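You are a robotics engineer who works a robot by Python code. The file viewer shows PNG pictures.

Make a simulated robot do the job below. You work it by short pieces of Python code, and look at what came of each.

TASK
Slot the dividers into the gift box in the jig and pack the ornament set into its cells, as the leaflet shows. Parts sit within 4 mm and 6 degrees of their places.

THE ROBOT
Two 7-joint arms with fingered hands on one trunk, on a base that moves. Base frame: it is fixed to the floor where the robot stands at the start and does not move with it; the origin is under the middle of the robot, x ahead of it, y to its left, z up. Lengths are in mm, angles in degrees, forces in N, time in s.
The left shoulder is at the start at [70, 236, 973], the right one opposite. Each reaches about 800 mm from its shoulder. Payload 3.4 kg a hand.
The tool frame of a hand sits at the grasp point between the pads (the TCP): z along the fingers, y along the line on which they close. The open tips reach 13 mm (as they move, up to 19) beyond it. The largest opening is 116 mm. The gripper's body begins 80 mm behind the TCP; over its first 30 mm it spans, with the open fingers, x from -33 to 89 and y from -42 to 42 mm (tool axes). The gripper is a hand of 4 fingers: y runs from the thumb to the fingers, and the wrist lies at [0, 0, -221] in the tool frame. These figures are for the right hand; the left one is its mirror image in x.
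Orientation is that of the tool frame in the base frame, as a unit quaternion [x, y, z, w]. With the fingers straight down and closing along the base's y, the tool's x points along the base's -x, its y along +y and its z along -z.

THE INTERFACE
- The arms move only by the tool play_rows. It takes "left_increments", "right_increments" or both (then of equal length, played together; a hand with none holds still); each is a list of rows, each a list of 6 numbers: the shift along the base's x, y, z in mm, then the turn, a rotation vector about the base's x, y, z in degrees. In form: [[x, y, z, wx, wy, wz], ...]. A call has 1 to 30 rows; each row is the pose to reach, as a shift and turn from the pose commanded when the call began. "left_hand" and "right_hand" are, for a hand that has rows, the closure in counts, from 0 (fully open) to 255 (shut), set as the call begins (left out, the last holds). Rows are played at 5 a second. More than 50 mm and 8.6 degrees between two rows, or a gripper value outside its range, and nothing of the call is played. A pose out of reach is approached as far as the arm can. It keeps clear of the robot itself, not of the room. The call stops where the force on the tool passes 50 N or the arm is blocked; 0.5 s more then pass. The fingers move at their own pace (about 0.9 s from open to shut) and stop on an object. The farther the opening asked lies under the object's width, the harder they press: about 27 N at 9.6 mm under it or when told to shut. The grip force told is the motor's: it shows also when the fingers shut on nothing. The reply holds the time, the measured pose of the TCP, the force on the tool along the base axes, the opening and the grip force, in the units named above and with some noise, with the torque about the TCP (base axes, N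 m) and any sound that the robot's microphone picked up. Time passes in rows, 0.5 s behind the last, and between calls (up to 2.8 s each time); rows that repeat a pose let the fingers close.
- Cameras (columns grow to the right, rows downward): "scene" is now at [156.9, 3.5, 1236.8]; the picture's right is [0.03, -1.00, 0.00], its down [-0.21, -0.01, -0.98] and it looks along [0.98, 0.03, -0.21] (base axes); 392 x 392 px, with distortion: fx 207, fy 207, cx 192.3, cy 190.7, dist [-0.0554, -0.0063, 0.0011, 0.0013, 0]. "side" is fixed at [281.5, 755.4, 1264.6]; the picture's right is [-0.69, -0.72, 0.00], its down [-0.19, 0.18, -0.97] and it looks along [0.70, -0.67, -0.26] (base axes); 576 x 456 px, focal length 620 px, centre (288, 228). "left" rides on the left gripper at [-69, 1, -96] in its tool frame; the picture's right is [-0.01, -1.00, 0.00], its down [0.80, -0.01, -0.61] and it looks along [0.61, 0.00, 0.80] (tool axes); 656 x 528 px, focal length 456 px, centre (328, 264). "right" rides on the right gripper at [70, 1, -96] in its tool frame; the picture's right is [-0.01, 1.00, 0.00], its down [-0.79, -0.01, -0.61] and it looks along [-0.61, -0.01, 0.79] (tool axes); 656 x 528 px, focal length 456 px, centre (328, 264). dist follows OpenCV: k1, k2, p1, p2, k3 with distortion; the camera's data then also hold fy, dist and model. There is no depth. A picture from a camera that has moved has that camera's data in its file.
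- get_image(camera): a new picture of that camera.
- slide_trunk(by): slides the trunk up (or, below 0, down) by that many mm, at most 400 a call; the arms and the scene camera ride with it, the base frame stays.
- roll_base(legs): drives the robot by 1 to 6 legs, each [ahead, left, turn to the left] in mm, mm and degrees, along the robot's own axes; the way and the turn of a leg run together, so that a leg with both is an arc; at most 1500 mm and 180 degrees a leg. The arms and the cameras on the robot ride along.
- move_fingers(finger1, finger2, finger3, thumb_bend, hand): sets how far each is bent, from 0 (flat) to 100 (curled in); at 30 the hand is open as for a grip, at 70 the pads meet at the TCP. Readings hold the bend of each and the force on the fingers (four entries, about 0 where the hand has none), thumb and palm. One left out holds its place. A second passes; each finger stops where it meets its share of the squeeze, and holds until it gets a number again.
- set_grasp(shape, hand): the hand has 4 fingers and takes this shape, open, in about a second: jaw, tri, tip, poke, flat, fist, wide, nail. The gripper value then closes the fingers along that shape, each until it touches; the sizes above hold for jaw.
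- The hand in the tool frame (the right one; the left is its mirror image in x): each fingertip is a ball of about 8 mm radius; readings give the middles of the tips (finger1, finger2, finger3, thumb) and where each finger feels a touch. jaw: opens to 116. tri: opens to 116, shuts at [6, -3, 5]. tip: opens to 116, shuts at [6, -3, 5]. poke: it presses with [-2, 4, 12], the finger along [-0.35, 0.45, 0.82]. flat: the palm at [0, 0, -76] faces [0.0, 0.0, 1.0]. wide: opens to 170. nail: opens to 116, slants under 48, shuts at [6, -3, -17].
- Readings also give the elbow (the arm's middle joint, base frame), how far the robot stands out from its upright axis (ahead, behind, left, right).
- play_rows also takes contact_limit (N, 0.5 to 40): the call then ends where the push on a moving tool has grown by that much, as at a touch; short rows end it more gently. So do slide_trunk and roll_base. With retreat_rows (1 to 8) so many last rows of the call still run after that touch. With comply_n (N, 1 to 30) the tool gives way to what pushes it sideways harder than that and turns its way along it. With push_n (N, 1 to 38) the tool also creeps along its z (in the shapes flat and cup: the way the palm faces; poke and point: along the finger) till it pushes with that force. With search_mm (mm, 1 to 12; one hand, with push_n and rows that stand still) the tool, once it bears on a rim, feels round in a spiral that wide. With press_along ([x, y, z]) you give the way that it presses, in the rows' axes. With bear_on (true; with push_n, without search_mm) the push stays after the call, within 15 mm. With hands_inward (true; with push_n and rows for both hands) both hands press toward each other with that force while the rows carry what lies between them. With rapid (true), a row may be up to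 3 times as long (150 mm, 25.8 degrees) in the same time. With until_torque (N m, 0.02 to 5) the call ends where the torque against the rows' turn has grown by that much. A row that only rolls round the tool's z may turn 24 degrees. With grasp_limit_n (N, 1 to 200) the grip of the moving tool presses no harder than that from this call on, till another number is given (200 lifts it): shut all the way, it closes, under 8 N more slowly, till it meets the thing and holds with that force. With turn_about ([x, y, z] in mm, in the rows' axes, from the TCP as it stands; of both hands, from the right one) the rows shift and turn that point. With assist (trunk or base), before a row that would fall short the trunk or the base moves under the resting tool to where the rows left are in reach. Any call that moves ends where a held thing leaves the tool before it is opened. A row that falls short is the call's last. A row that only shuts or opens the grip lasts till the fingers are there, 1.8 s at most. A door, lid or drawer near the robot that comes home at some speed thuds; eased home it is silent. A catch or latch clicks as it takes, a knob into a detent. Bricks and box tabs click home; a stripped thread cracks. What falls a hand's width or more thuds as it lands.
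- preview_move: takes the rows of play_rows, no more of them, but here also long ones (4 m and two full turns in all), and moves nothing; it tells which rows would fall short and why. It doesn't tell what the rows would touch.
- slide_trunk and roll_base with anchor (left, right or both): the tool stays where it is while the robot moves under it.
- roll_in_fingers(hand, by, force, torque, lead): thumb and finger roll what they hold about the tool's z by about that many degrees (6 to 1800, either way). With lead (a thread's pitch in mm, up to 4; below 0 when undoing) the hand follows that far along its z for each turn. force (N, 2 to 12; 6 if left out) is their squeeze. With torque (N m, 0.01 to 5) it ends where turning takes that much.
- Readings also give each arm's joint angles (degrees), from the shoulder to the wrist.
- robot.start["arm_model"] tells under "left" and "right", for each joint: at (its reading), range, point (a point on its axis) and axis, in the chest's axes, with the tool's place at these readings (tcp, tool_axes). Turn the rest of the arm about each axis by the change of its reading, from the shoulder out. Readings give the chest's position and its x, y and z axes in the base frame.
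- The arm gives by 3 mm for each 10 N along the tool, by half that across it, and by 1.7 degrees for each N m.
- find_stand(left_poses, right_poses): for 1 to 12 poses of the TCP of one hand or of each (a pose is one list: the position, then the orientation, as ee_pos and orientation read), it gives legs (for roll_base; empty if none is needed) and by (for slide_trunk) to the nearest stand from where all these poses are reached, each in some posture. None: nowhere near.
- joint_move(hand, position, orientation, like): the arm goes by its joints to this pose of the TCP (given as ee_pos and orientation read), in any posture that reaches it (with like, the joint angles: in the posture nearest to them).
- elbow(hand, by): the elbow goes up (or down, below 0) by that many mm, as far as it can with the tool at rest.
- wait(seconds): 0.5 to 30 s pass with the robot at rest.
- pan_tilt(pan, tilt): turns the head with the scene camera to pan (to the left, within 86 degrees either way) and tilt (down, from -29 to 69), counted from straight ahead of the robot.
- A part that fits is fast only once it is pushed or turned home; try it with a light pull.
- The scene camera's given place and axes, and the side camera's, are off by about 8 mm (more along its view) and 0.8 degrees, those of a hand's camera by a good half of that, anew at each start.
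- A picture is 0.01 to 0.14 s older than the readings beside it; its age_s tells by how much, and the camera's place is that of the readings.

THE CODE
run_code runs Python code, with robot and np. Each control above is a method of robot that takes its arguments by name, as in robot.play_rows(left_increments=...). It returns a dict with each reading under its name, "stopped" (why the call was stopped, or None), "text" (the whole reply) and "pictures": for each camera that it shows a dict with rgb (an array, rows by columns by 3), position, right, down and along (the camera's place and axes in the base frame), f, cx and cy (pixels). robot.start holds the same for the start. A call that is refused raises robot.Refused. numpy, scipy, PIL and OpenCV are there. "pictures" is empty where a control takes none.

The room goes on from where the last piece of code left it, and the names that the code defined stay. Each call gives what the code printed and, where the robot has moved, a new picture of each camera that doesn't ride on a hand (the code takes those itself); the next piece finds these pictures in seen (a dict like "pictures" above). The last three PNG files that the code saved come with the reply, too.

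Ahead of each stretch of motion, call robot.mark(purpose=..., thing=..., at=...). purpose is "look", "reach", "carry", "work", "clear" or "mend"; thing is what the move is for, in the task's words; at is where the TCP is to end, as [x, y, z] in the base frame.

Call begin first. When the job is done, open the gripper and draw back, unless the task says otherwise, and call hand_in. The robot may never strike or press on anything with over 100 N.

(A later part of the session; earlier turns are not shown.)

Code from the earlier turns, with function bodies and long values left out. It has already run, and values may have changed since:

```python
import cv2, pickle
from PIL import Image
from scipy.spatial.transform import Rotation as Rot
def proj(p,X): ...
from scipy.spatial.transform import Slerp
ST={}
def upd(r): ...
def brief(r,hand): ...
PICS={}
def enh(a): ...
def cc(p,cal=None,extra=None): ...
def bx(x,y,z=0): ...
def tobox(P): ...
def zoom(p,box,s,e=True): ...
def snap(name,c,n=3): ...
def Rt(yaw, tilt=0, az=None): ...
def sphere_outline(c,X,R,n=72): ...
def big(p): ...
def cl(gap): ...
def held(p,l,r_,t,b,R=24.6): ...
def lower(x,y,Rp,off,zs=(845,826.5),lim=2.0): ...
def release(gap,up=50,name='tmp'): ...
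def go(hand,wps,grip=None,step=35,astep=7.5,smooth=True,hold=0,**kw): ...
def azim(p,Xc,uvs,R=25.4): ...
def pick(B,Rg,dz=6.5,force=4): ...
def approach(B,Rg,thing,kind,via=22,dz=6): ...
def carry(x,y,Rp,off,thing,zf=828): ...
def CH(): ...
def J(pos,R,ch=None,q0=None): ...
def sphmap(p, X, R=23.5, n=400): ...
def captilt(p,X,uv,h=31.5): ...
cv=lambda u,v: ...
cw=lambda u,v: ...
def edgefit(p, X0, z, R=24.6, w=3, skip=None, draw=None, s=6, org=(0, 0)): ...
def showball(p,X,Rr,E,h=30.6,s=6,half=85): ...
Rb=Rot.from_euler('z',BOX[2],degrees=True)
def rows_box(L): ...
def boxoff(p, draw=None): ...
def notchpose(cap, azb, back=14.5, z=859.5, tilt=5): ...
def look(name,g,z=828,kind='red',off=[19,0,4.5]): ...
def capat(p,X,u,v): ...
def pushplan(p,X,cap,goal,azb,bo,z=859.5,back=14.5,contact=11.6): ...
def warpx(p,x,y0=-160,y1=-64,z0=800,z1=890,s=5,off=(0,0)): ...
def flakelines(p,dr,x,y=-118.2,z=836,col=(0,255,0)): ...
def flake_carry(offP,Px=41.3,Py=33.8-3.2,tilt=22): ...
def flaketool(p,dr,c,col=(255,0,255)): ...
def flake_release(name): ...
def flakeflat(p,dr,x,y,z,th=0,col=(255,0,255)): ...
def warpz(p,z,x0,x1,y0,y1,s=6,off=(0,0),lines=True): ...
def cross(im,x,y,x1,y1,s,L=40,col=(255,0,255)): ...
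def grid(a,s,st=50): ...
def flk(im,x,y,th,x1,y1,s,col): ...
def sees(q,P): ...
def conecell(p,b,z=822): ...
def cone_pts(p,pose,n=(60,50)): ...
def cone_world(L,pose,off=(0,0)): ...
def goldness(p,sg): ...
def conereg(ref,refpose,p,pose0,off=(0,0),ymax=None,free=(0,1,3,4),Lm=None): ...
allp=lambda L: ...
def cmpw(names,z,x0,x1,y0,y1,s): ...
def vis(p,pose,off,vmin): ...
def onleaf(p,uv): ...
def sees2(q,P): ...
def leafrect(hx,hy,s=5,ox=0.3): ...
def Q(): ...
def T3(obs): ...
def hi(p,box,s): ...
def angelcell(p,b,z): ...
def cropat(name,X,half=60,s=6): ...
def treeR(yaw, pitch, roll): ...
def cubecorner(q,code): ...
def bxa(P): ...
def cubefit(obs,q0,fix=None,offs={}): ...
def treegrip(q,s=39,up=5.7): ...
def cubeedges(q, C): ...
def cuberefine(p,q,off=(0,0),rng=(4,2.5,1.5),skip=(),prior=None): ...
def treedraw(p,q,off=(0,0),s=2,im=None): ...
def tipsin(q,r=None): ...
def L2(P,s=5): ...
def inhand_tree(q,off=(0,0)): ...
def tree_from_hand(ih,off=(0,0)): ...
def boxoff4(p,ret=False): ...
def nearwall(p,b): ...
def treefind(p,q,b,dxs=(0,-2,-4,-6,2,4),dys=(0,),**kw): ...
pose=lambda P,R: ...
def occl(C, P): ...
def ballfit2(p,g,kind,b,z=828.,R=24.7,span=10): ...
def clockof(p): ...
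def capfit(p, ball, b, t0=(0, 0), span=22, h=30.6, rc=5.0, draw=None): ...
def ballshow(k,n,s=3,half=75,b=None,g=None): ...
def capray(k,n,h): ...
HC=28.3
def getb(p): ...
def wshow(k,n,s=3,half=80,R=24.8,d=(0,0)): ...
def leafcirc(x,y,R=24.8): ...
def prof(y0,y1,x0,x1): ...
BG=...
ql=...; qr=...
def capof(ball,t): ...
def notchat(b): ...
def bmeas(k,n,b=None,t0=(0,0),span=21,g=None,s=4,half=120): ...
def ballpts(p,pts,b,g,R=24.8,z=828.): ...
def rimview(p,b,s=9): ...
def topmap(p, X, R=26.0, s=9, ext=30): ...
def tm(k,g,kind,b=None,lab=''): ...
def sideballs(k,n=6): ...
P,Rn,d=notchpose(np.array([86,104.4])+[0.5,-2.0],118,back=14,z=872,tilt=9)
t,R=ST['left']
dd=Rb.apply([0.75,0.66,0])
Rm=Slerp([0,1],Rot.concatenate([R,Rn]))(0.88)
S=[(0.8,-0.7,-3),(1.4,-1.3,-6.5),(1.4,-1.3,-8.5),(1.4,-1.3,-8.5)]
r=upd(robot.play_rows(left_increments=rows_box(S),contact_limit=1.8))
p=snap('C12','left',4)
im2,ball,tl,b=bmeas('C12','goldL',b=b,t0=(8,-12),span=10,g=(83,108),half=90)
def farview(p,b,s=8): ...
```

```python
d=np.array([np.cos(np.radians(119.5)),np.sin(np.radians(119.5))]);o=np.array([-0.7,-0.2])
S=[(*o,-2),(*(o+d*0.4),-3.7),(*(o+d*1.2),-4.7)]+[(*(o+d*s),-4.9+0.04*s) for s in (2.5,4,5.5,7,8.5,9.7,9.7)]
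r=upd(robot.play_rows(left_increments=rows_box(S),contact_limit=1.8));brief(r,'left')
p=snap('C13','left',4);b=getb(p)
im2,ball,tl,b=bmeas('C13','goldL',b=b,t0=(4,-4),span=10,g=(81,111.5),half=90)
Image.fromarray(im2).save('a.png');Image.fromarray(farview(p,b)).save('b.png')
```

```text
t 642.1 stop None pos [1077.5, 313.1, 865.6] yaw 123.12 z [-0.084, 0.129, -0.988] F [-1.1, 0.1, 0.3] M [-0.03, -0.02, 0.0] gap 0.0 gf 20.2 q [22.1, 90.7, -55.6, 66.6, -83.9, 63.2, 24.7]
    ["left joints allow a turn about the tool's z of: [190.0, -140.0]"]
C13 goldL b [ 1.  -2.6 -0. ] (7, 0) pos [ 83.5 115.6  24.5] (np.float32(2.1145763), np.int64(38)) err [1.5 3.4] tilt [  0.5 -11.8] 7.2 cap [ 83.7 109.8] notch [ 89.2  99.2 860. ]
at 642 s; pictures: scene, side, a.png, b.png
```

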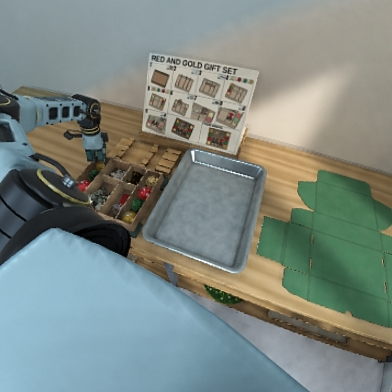

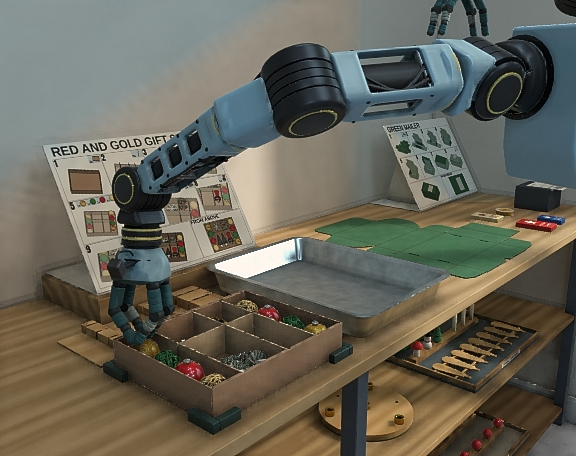

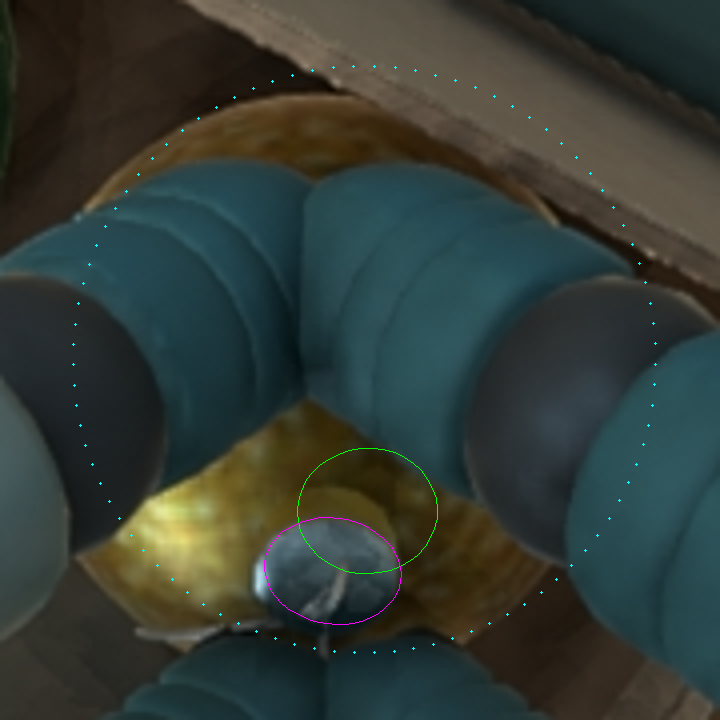

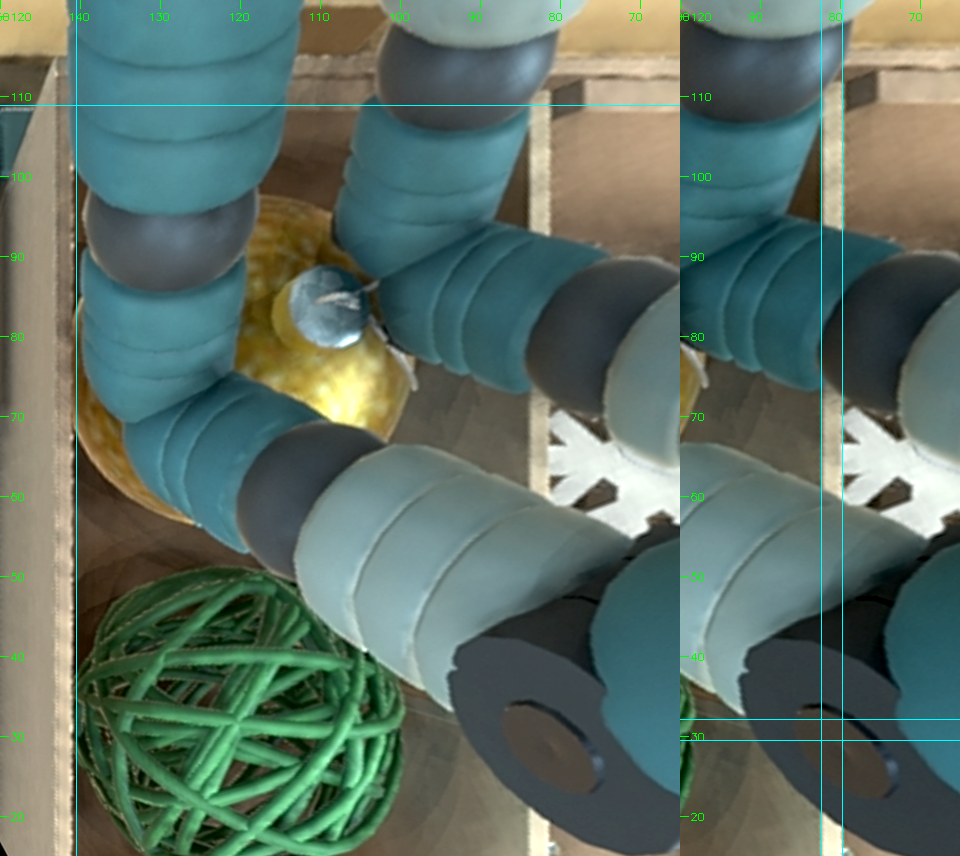

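```python
e=np.array([-2.4,2.9])
S=[(*(e*s),0.2*s) for s in (.35,.7,1,1)]
r=upd(robot.play_rows(left_increments=rows_box(S),contact_limit=1.8));brief(r,'left')
p=snap('C14','left',4);b=getb(p)
Image.fromarray(farview(p,b)).save('b.png')
X=bx(80.4+b[0],112.8+b[1],828);im,o=showball(p,X,24.7,sphere_outline(cc(p),X,24.8,90),s=4,half=90,h=HC)
t,sc_,rg=capfit(p,(80.4,112.8),b,h=HC,t0=(2,-1),span=9);print(b,t,capof((80.4,112.8),t),notchat(b))
cv2.polylines(im,[np.int32((rg-o+.5)*4)],True,(255,0,255),1)
Image.fromarray(im).save('a.png')
```

```text
t 643.1 stop None pos [1074.8, 317.0, 865.1] yaw 123.12 z [-0.084, 0.129, -0.988] F [0.1, -0.3, 1.2] M [-0.06, 0.02, 0.01] gap 0.0 gf 19.9 q [21.8, 91.0, -55.9, 66.3, -83.2, 62.7, 24.0]
    ["left joints allow a turn about the tool's z of: [190.0, -140.0]"]
[ 1.  -2.1 -0. ] [0.  0.2] [ 80.4 112.9] [ 86.5 101.9 858.9]
at 643 s; pictures: scene, side, b.png, a.png
```

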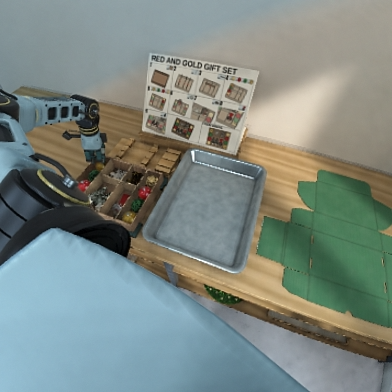

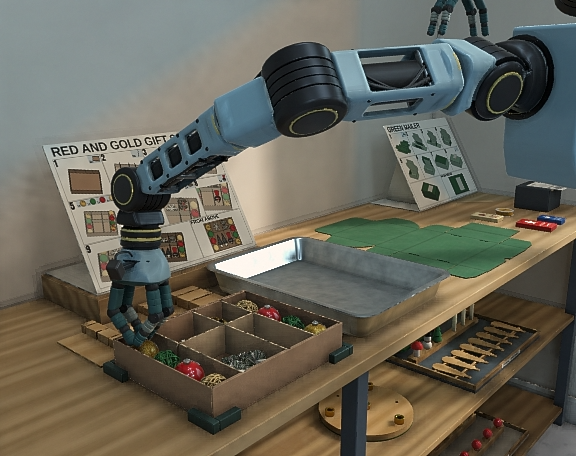

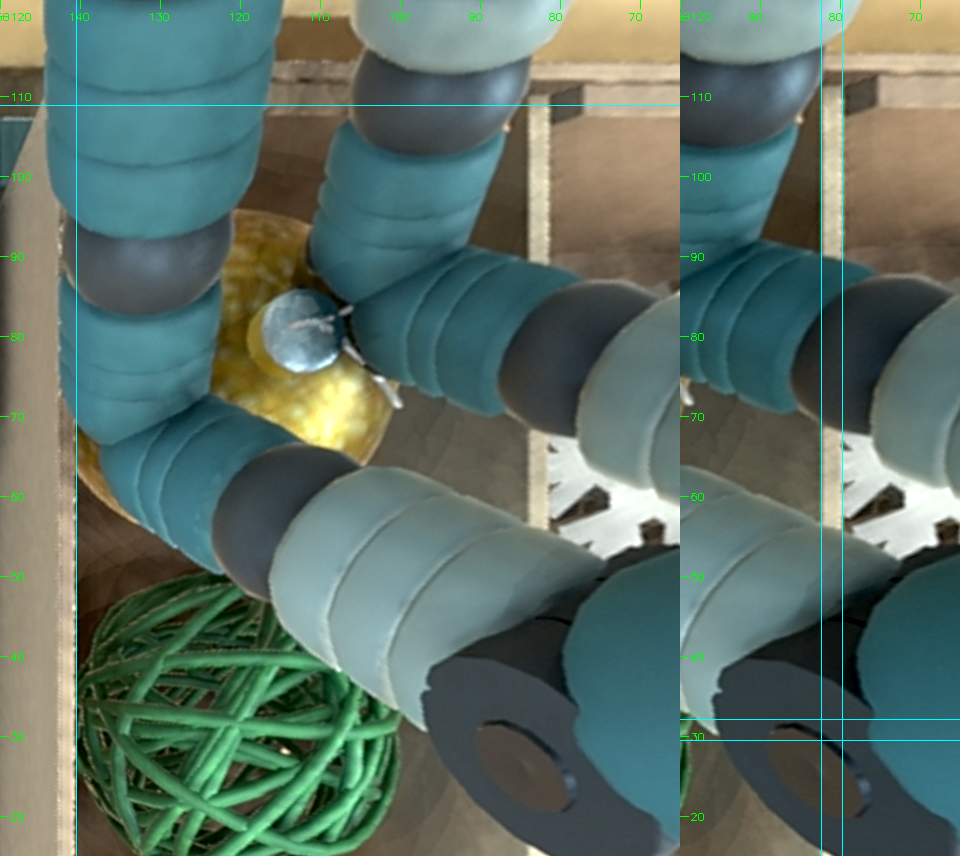

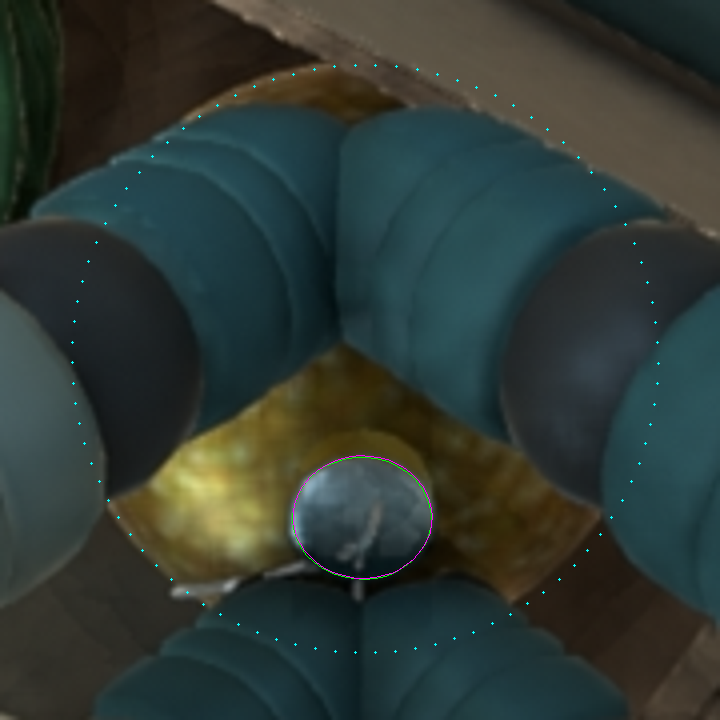

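```python
t,R=ST['left'];dd=Rb.apply([-0.47,0.88,0])
Rn=Rt(95,20,275);Pc=bx(25,55,1075)  # camera place
P=Pc-Rn.apply([-69,1,-96]);print(P,tobox(P))
robot.mark(purpose='clear',thing='left gold bauble',at=[float(v) for v in P])
r=go('left',[(t-1.8*dd+[0,0,2.2],R,2.8),(t-2.4*dd+[0,0,12],R,8),(t+[0,-3,32],R,16)],smooth=False)
r=go('left',[(P,Rn,25)],grip=0,hold=2)
p=snap('F1','left',6);print(boxoff(p))
Image.fromarray(big(p)).save('a.png')
Image.fromarray(sideballs('SD23')).save('b.png')
```

```text
[1030.4  219.1  961.2] [ 26.   23.  961.2]
t 644.5 stop None pos [1074.6, 314.6, 897.9] yaw 123.12 z [-0.084, 0.129, -0.988] F [0.1, 0.1, 0.4] M [0.01, 0.01, -0.02] gap 0.0 gf 20.1 q [22.5, 95.8, -55.1, 70.7, -81.8, 65.0, 25.0]
    ["left joints allow a turn about the tool's z of: [190.0, -140.0]"]
t 646.2 stop None pos [1030.1, 217.3, 962.9] yaw 94.68 z [-0.029, 0.346, -0.938] F [-0.3, 0.6, -0.3] M [0.03, -0.01, 0.03] gap 115.9 gf 0.1 q [24.0, 116.5, -56.3, 115.2, -98.4, 63.9, 33.9]
    ["left joints allow a turn about the tool's z of: [200.0, -140.0]"]
(array([-0.1, -2.5, -0.1]), 92, 24)
at 646 s; pictures: scene, side, a.png, b.png
```

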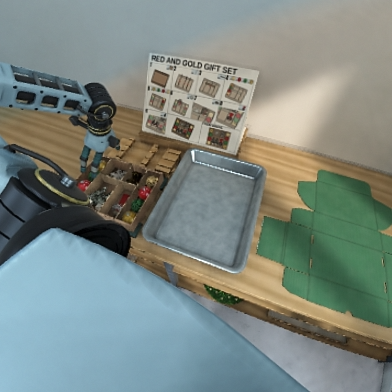

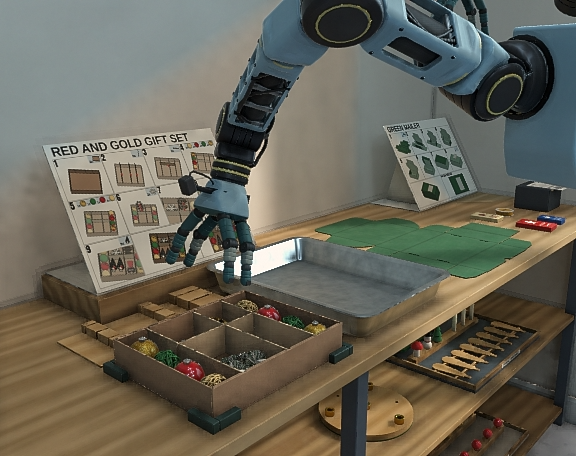

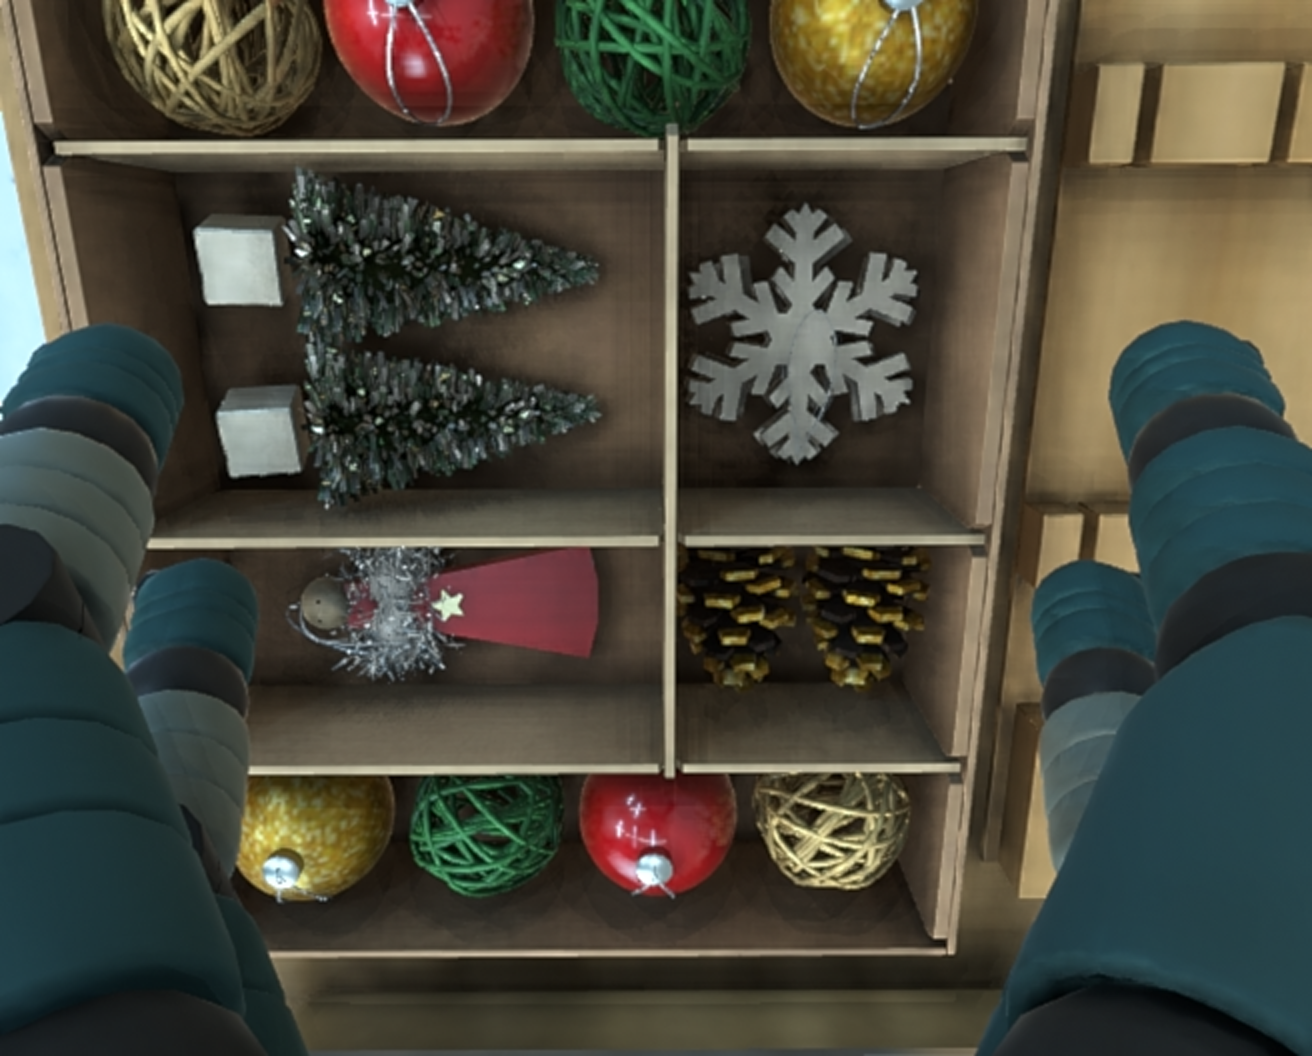

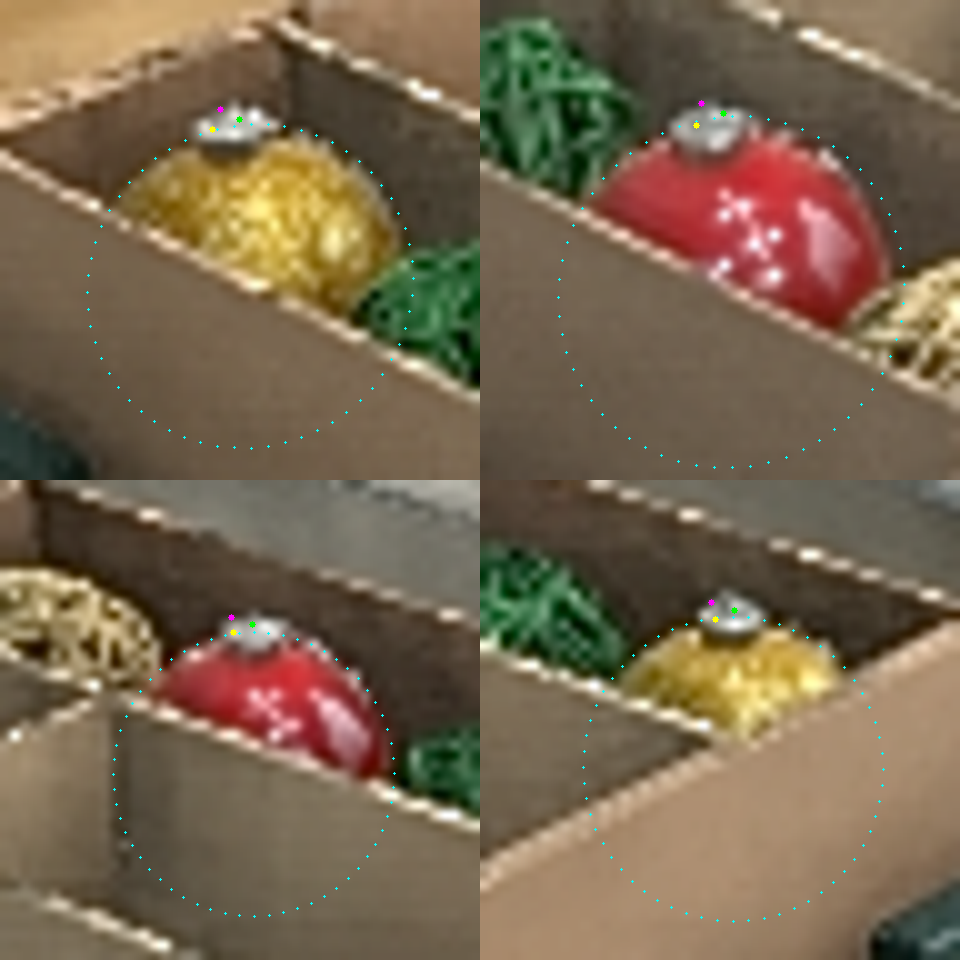

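```python
p=PICS['F1'];b=getb(p);print(boxoff4(p))
ims=[]
for n in ('goldR','redR'):
    im,ball,tl,_=bmeas('F1',n,b=b,half=55,s=5,span=9);ims.append(im)
for n in ('goldL','redL'):
    f_=ballfit2(p,BG[n][0],BG[n][1],b,span=7);print(n,f_)
Image.fromarray(np.hstack(ims)).save('a.png')
Image.fromarray(np.vstack([np.hstack([wshow('F1','greenR',s=4,half=65),wshow('F1','strawR',s=4,half=65)]),np.hstack([wshow('F1','greenL',s=4,half=65),wshow('F1','strawL',s=4,half=65)])])).save('b.png')
Image.fromarray(enh(warpz(p,812,-112,112,-84,84,s=5,off=b[:2]))).save('c.png')
```

```text
(array([-0.1, -2. , -0. ,  1.5]), Counter({81: 63, -80: 59, -13.4: 58, 30.8: 47}))
F1 goldR b [-0.1 -2.5 -0.1] (92, 24) pos [ -81.7 -111.8   24.7] (np.float32(3.5907485), np.int64(79)) err [-0.5 -0.6] tilt [1.2 1.2] 7.8 cap [ -81.1 -111.2] notch [ 26.1   6.7 950.9]
F1 redR b [-0.1 -2.5 -0.1] (92, 24) pos [  27.  -110.2   24.8] (np.float32(4.9442525), np.int64(76)) err [-0.6  1. ] tilt [-1.8 -1.2] 7.4 cap [  26.1 -110.8] notch [ 26.1   6.7 950.9]
goldL (array([ 80.2, 113. ,  24.8]), (np.float32(3.9626656), np.int64(64)))
redL (array([-27.4, 114. ,  24.8]), (np.float32(4.807055), np.int64(64)))
at 646 s; pictures: a.png, b.png, c.png
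```

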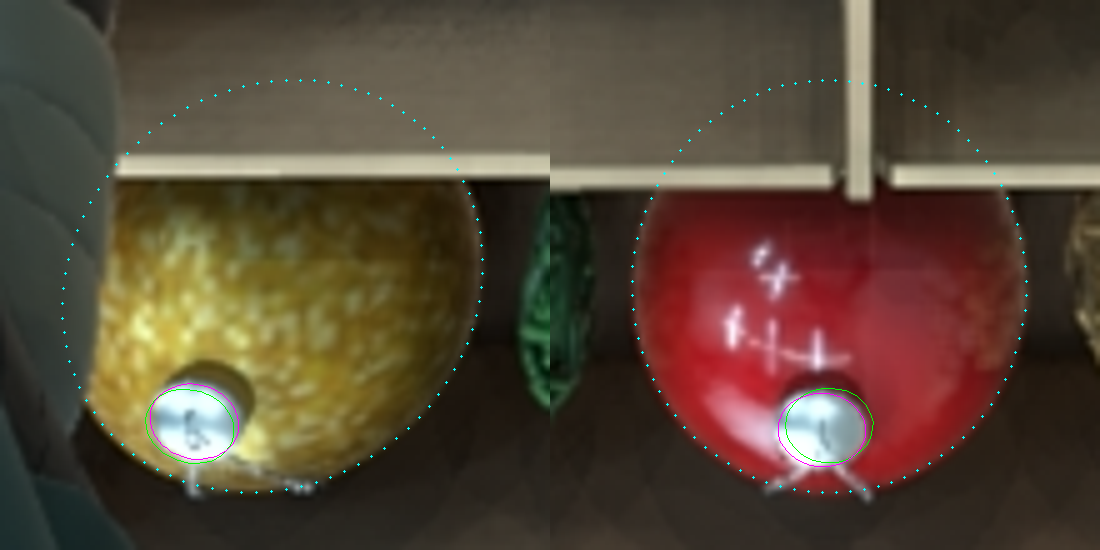

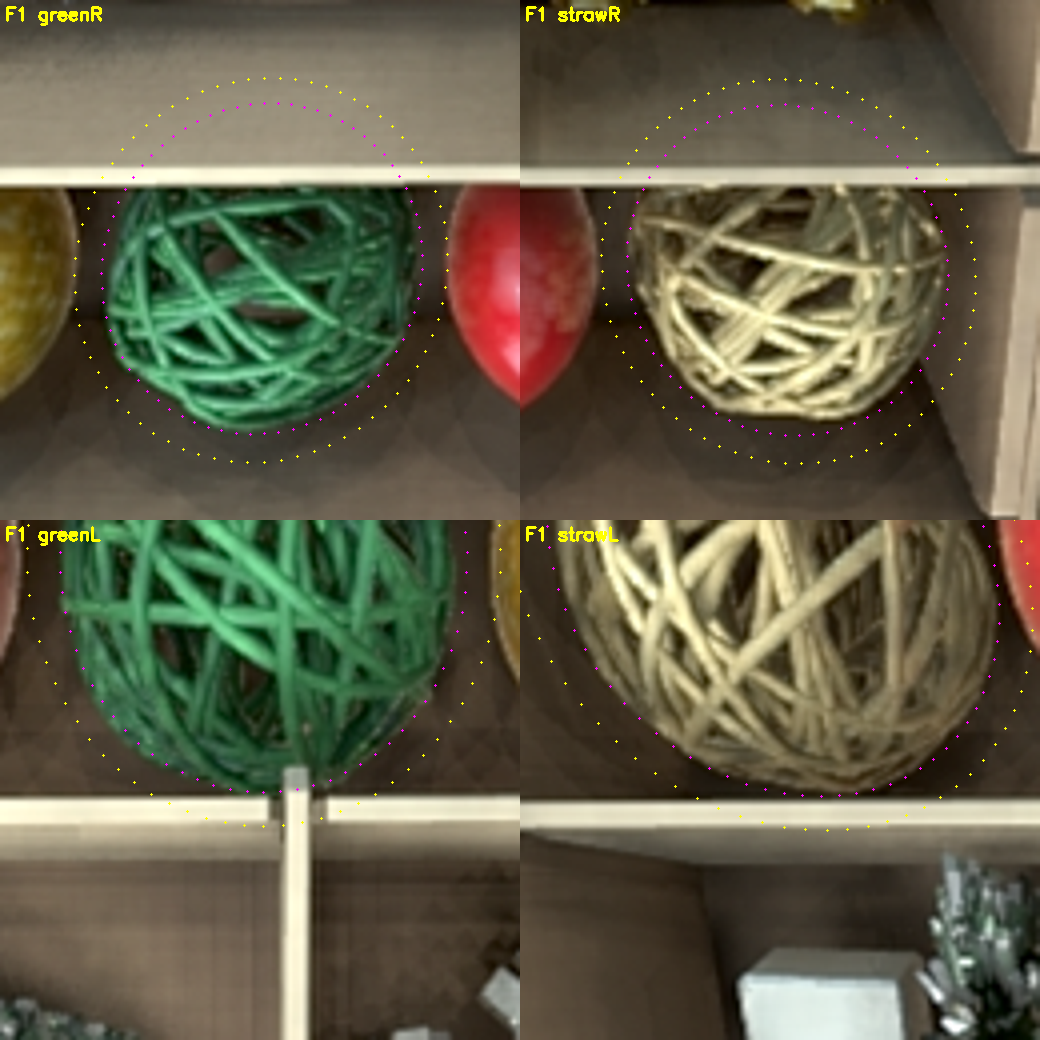

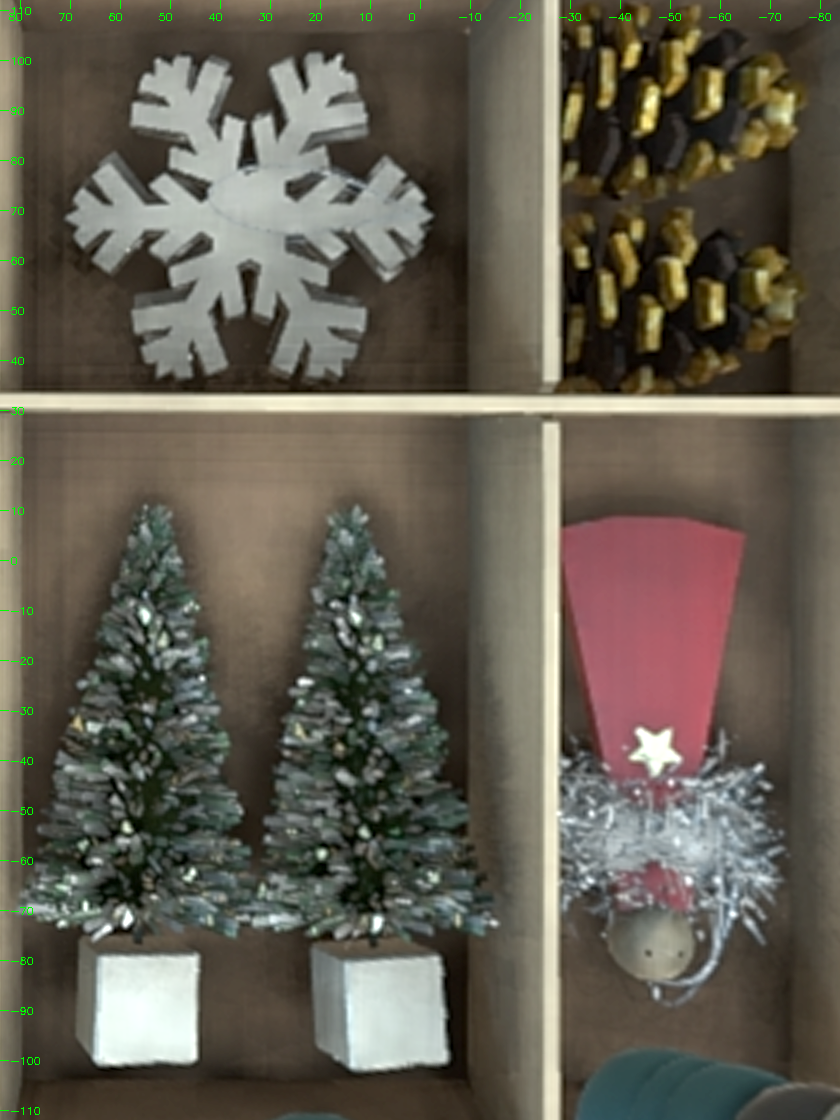

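```python
p=PICS['F1'];b=getb(p)
qs={k:v for k,v in globals().items() if isinstance(v,np.ndarray) and v.shape==(8,)}
for k,v in qs.items():print(k,v.round(1))
Image.fromarray(np.hstack([angelcell(p,b,808)[:900],conecell(p,b)])).save('a.png')
print([k for k in PICS.keys()][:120])
import glob;print(sorted(glob.glob('*.png')))
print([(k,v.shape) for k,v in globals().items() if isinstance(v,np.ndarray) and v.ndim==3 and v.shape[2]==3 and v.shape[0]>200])
```

```text
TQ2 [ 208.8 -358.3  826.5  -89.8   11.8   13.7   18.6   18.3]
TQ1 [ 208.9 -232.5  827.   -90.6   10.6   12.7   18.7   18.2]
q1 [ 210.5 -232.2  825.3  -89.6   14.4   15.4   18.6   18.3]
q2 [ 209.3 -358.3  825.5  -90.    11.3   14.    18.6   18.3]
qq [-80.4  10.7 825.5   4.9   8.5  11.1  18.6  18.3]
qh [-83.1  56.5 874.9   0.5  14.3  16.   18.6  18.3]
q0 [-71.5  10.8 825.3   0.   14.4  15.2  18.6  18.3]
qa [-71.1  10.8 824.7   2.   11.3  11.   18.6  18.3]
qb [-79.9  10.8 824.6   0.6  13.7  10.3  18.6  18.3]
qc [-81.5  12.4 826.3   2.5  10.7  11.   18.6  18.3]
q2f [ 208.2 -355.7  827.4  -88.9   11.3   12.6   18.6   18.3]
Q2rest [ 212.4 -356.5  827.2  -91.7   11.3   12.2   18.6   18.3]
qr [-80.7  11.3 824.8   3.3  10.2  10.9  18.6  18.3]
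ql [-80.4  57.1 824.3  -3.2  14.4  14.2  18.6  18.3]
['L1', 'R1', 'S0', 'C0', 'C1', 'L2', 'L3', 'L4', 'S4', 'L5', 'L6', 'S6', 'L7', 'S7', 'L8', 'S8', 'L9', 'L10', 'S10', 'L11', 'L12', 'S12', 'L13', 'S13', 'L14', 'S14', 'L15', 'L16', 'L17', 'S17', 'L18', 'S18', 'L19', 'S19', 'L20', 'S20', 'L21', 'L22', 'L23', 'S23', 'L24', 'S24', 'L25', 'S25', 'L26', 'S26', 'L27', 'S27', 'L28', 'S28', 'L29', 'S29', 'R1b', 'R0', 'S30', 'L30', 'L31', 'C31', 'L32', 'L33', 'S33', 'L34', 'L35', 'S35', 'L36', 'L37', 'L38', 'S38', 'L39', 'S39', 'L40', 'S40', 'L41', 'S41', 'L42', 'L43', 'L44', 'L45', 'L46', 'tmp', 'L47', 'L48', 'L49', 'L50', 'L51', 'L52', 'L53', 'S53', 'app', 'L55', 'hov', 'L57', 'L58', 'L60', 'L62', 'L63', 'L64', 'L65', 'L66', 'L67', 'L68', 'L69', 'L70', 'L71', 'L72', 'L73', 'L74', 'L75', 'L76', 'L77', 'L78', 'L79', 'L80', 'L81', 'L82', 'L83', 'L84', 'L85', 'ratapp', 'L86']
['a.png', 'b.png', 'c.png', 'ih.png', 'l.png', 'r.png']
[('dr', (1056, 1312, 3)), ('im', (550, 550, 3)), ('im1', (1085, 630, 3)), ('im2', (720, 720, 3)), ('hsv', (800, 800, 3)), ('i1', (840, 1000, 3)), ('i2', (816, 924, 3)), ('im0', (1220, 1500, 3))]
at 646 s; pictures: a.png
```

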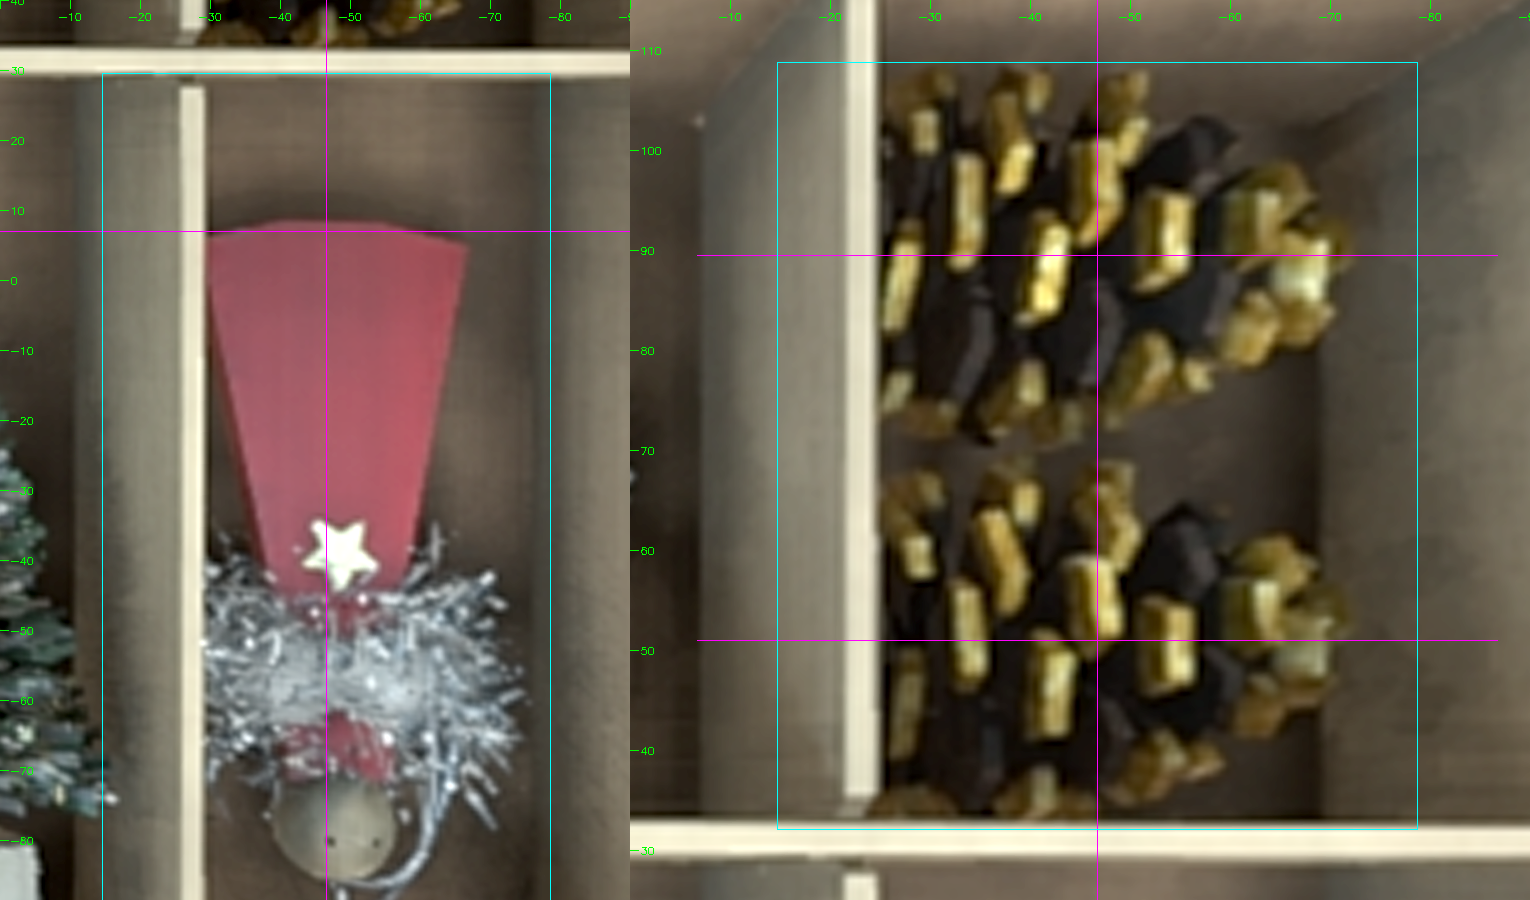

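```python
p=PICS['F1'];b=getb(p)
qr2=treefind(p,qr,b,dxs=(0,-2,2));ql2=treefind(p,ql,b,dxs=(0,-2,2))
im=treedraw(p,qr2,b);im=treedraw(p,ql2,b,im=im)
Image.fromarray(im[120:560,130:700]).resize((1140,880),Image.BICUBIC).save('a.png')
ps=snap('SD24','side',10)
zoom(ps,(40,120,270,300),6).save('b.png')
print([k for k in PICS.keys()][120:])
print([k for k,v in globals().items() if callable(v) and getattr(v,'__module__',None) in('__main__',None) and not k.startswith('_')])
```

```text
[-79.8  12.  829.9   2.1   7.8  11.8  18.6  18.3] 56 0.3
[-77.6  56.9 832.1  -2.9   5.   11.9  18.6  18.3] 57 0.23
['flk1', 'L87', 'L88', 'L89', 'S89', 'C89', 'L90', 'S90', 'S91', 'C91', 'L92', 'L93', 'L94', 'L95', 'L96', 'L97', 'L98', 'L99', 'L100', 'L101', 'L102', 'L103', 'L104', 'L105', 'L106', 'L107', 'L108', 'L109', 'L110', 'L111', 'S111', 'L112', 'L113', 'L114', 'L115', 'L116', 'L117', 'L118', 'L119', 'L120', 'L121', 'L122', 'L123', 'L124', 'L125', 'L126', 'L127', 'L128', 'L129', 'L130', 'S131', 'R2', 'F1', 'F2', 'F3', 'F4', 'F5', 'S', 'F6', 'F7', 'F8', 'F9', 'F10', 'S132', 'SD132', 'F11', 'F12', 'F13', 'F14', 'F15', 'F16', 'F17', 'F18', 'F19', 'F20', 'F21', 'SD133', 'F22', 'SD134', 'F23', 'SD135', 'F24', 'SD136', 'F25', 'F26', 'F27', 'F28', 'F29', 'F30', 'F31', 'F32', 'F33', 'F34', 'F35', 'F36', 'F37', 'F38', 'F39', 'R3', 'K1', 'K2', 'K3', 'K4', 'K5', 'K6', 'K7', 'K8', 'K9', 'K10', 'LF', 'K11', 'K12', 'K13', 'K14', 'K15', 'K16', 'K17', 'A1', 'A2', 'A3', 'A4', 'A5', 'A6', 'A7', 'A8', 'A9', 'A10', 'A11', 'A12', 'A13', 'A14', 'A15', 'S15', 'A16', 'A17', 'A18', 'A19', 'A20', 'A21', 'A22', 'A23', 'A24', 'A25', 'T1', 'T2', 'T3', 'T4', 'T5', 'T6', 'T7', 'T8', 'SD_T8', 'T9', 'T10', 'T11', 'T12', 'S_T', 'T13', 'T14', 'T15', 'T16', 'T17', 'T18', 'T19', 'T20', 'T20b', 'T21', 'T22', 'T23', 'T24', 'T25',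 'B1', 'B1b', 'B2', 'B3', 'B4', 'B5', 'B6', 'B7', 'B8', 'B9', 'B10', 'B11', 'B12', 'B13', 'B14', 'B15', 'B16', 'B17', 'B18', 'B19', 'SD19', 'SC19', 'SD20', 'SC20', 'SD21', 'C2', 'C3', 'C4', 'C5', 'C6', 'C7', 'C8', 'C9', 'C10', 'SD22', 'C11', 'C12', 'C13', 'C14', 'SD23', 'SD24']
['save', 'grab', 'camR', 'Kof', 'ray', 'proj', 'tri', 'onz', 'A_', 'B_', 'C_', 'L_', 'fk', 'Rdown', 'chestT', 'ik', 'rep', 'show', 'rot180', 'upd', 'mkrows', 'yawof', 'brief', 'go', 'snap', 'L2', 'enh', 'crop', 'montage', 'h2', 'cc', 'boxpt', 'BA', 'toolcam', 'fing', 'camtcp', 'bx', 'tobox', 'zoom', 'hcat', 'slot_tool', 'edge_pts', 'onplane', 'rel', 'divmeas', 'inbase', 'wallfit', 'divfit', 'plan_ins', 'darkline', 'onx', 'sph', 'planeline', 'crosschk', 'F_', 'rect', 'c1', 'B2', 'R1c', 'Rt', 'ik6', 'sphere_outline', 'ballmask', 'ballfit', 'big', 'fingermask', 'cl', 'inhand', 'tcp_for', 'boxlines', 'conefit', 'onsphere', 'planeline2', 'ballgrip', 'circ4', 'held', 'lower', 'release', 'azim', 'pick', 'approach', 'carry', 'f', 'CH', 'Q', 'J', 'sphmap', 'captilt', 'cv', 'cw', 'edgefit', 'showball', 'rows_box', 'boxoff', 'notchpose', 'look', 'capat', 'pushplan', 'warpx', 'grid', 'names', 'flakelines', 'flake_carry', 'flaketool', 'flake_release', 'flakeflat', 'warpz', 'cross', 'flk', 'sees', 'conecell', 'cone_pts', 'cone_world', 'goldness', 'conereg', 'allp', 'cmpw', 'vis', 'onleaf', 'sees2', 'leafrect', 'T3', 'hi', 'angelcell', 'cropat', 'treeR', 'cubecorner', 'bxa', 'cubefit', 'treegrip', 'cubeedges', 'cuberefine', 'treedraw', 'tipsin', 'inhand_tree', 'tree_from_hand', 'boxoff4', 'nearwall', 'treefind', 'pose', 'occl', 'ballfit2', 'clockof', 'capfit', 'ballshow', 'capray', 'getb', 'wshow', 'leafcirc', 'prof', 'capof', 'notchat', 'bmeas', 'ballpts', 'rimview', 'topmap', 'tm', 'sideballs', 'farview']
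at 646 s; pictures: a.png, b.png
```

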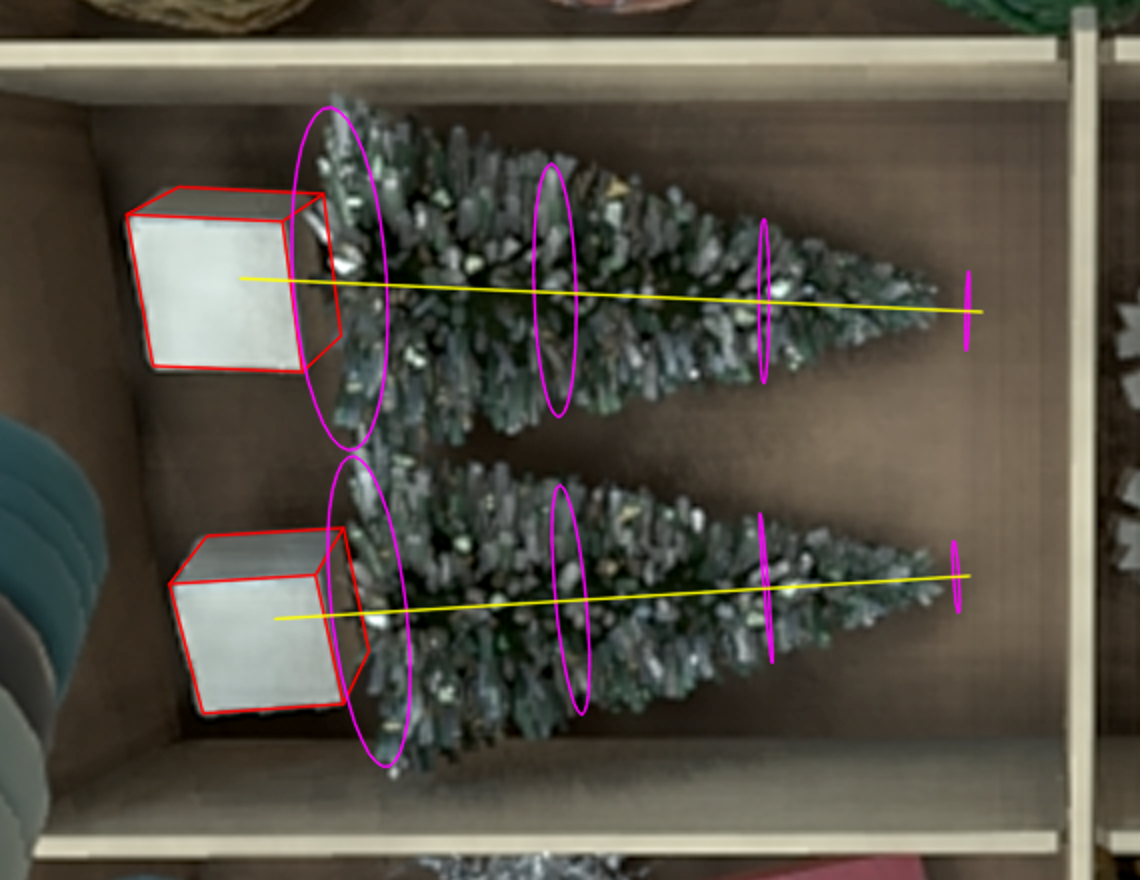

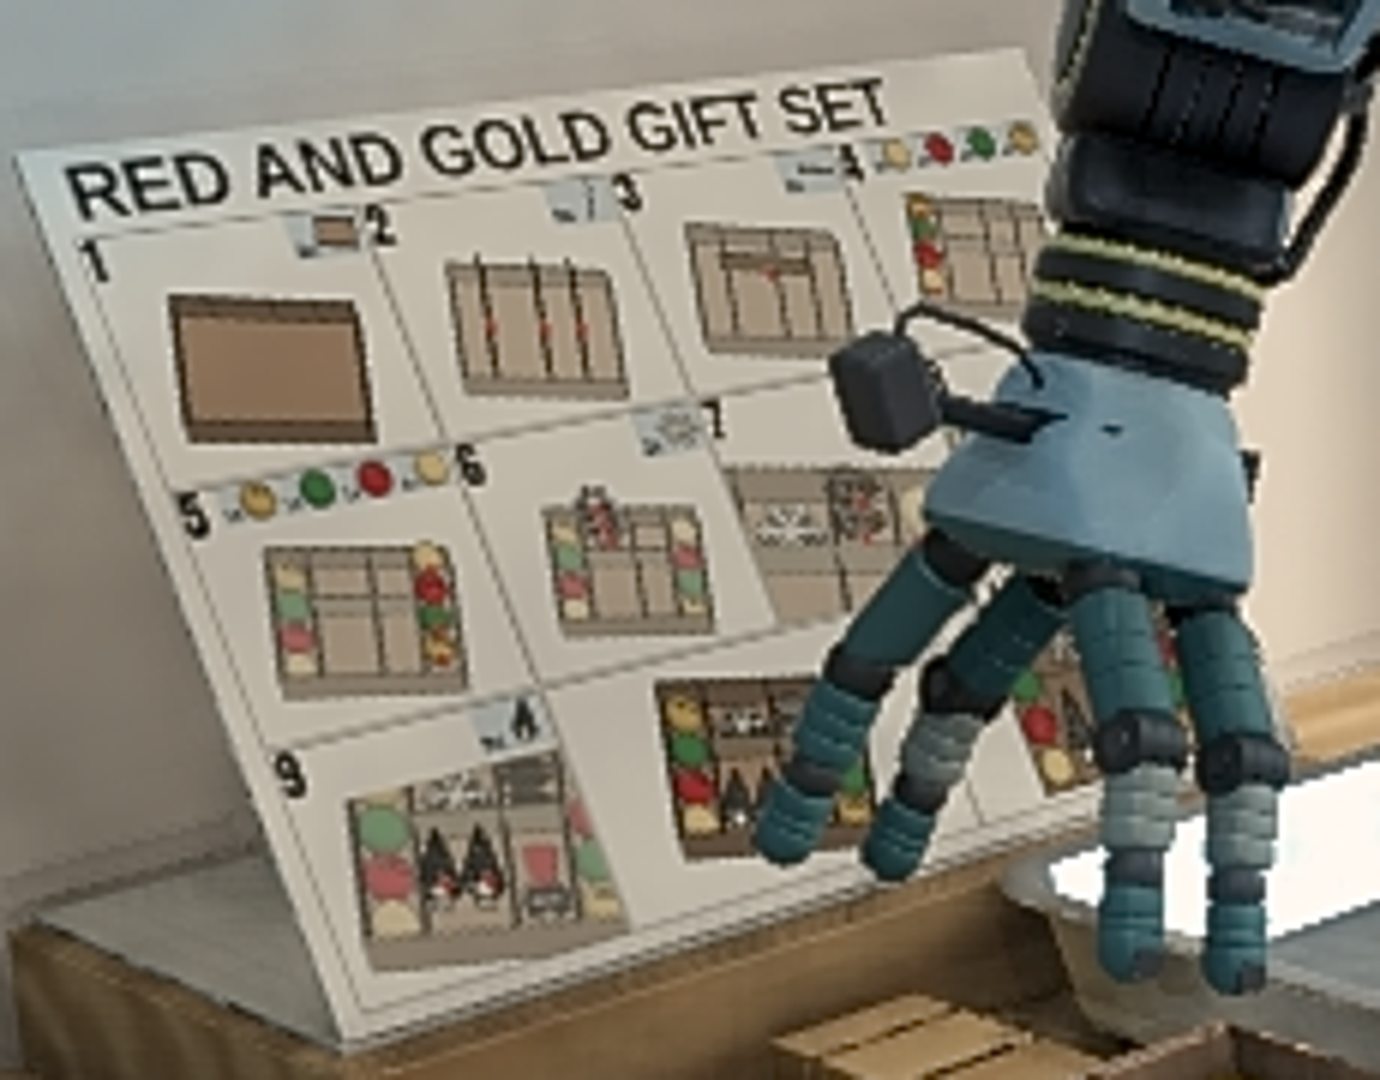

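```python
Image.fromarray(big(PICS['LF'])).save('a.png')
```

```text
at 646 s; pictures: a.png
```

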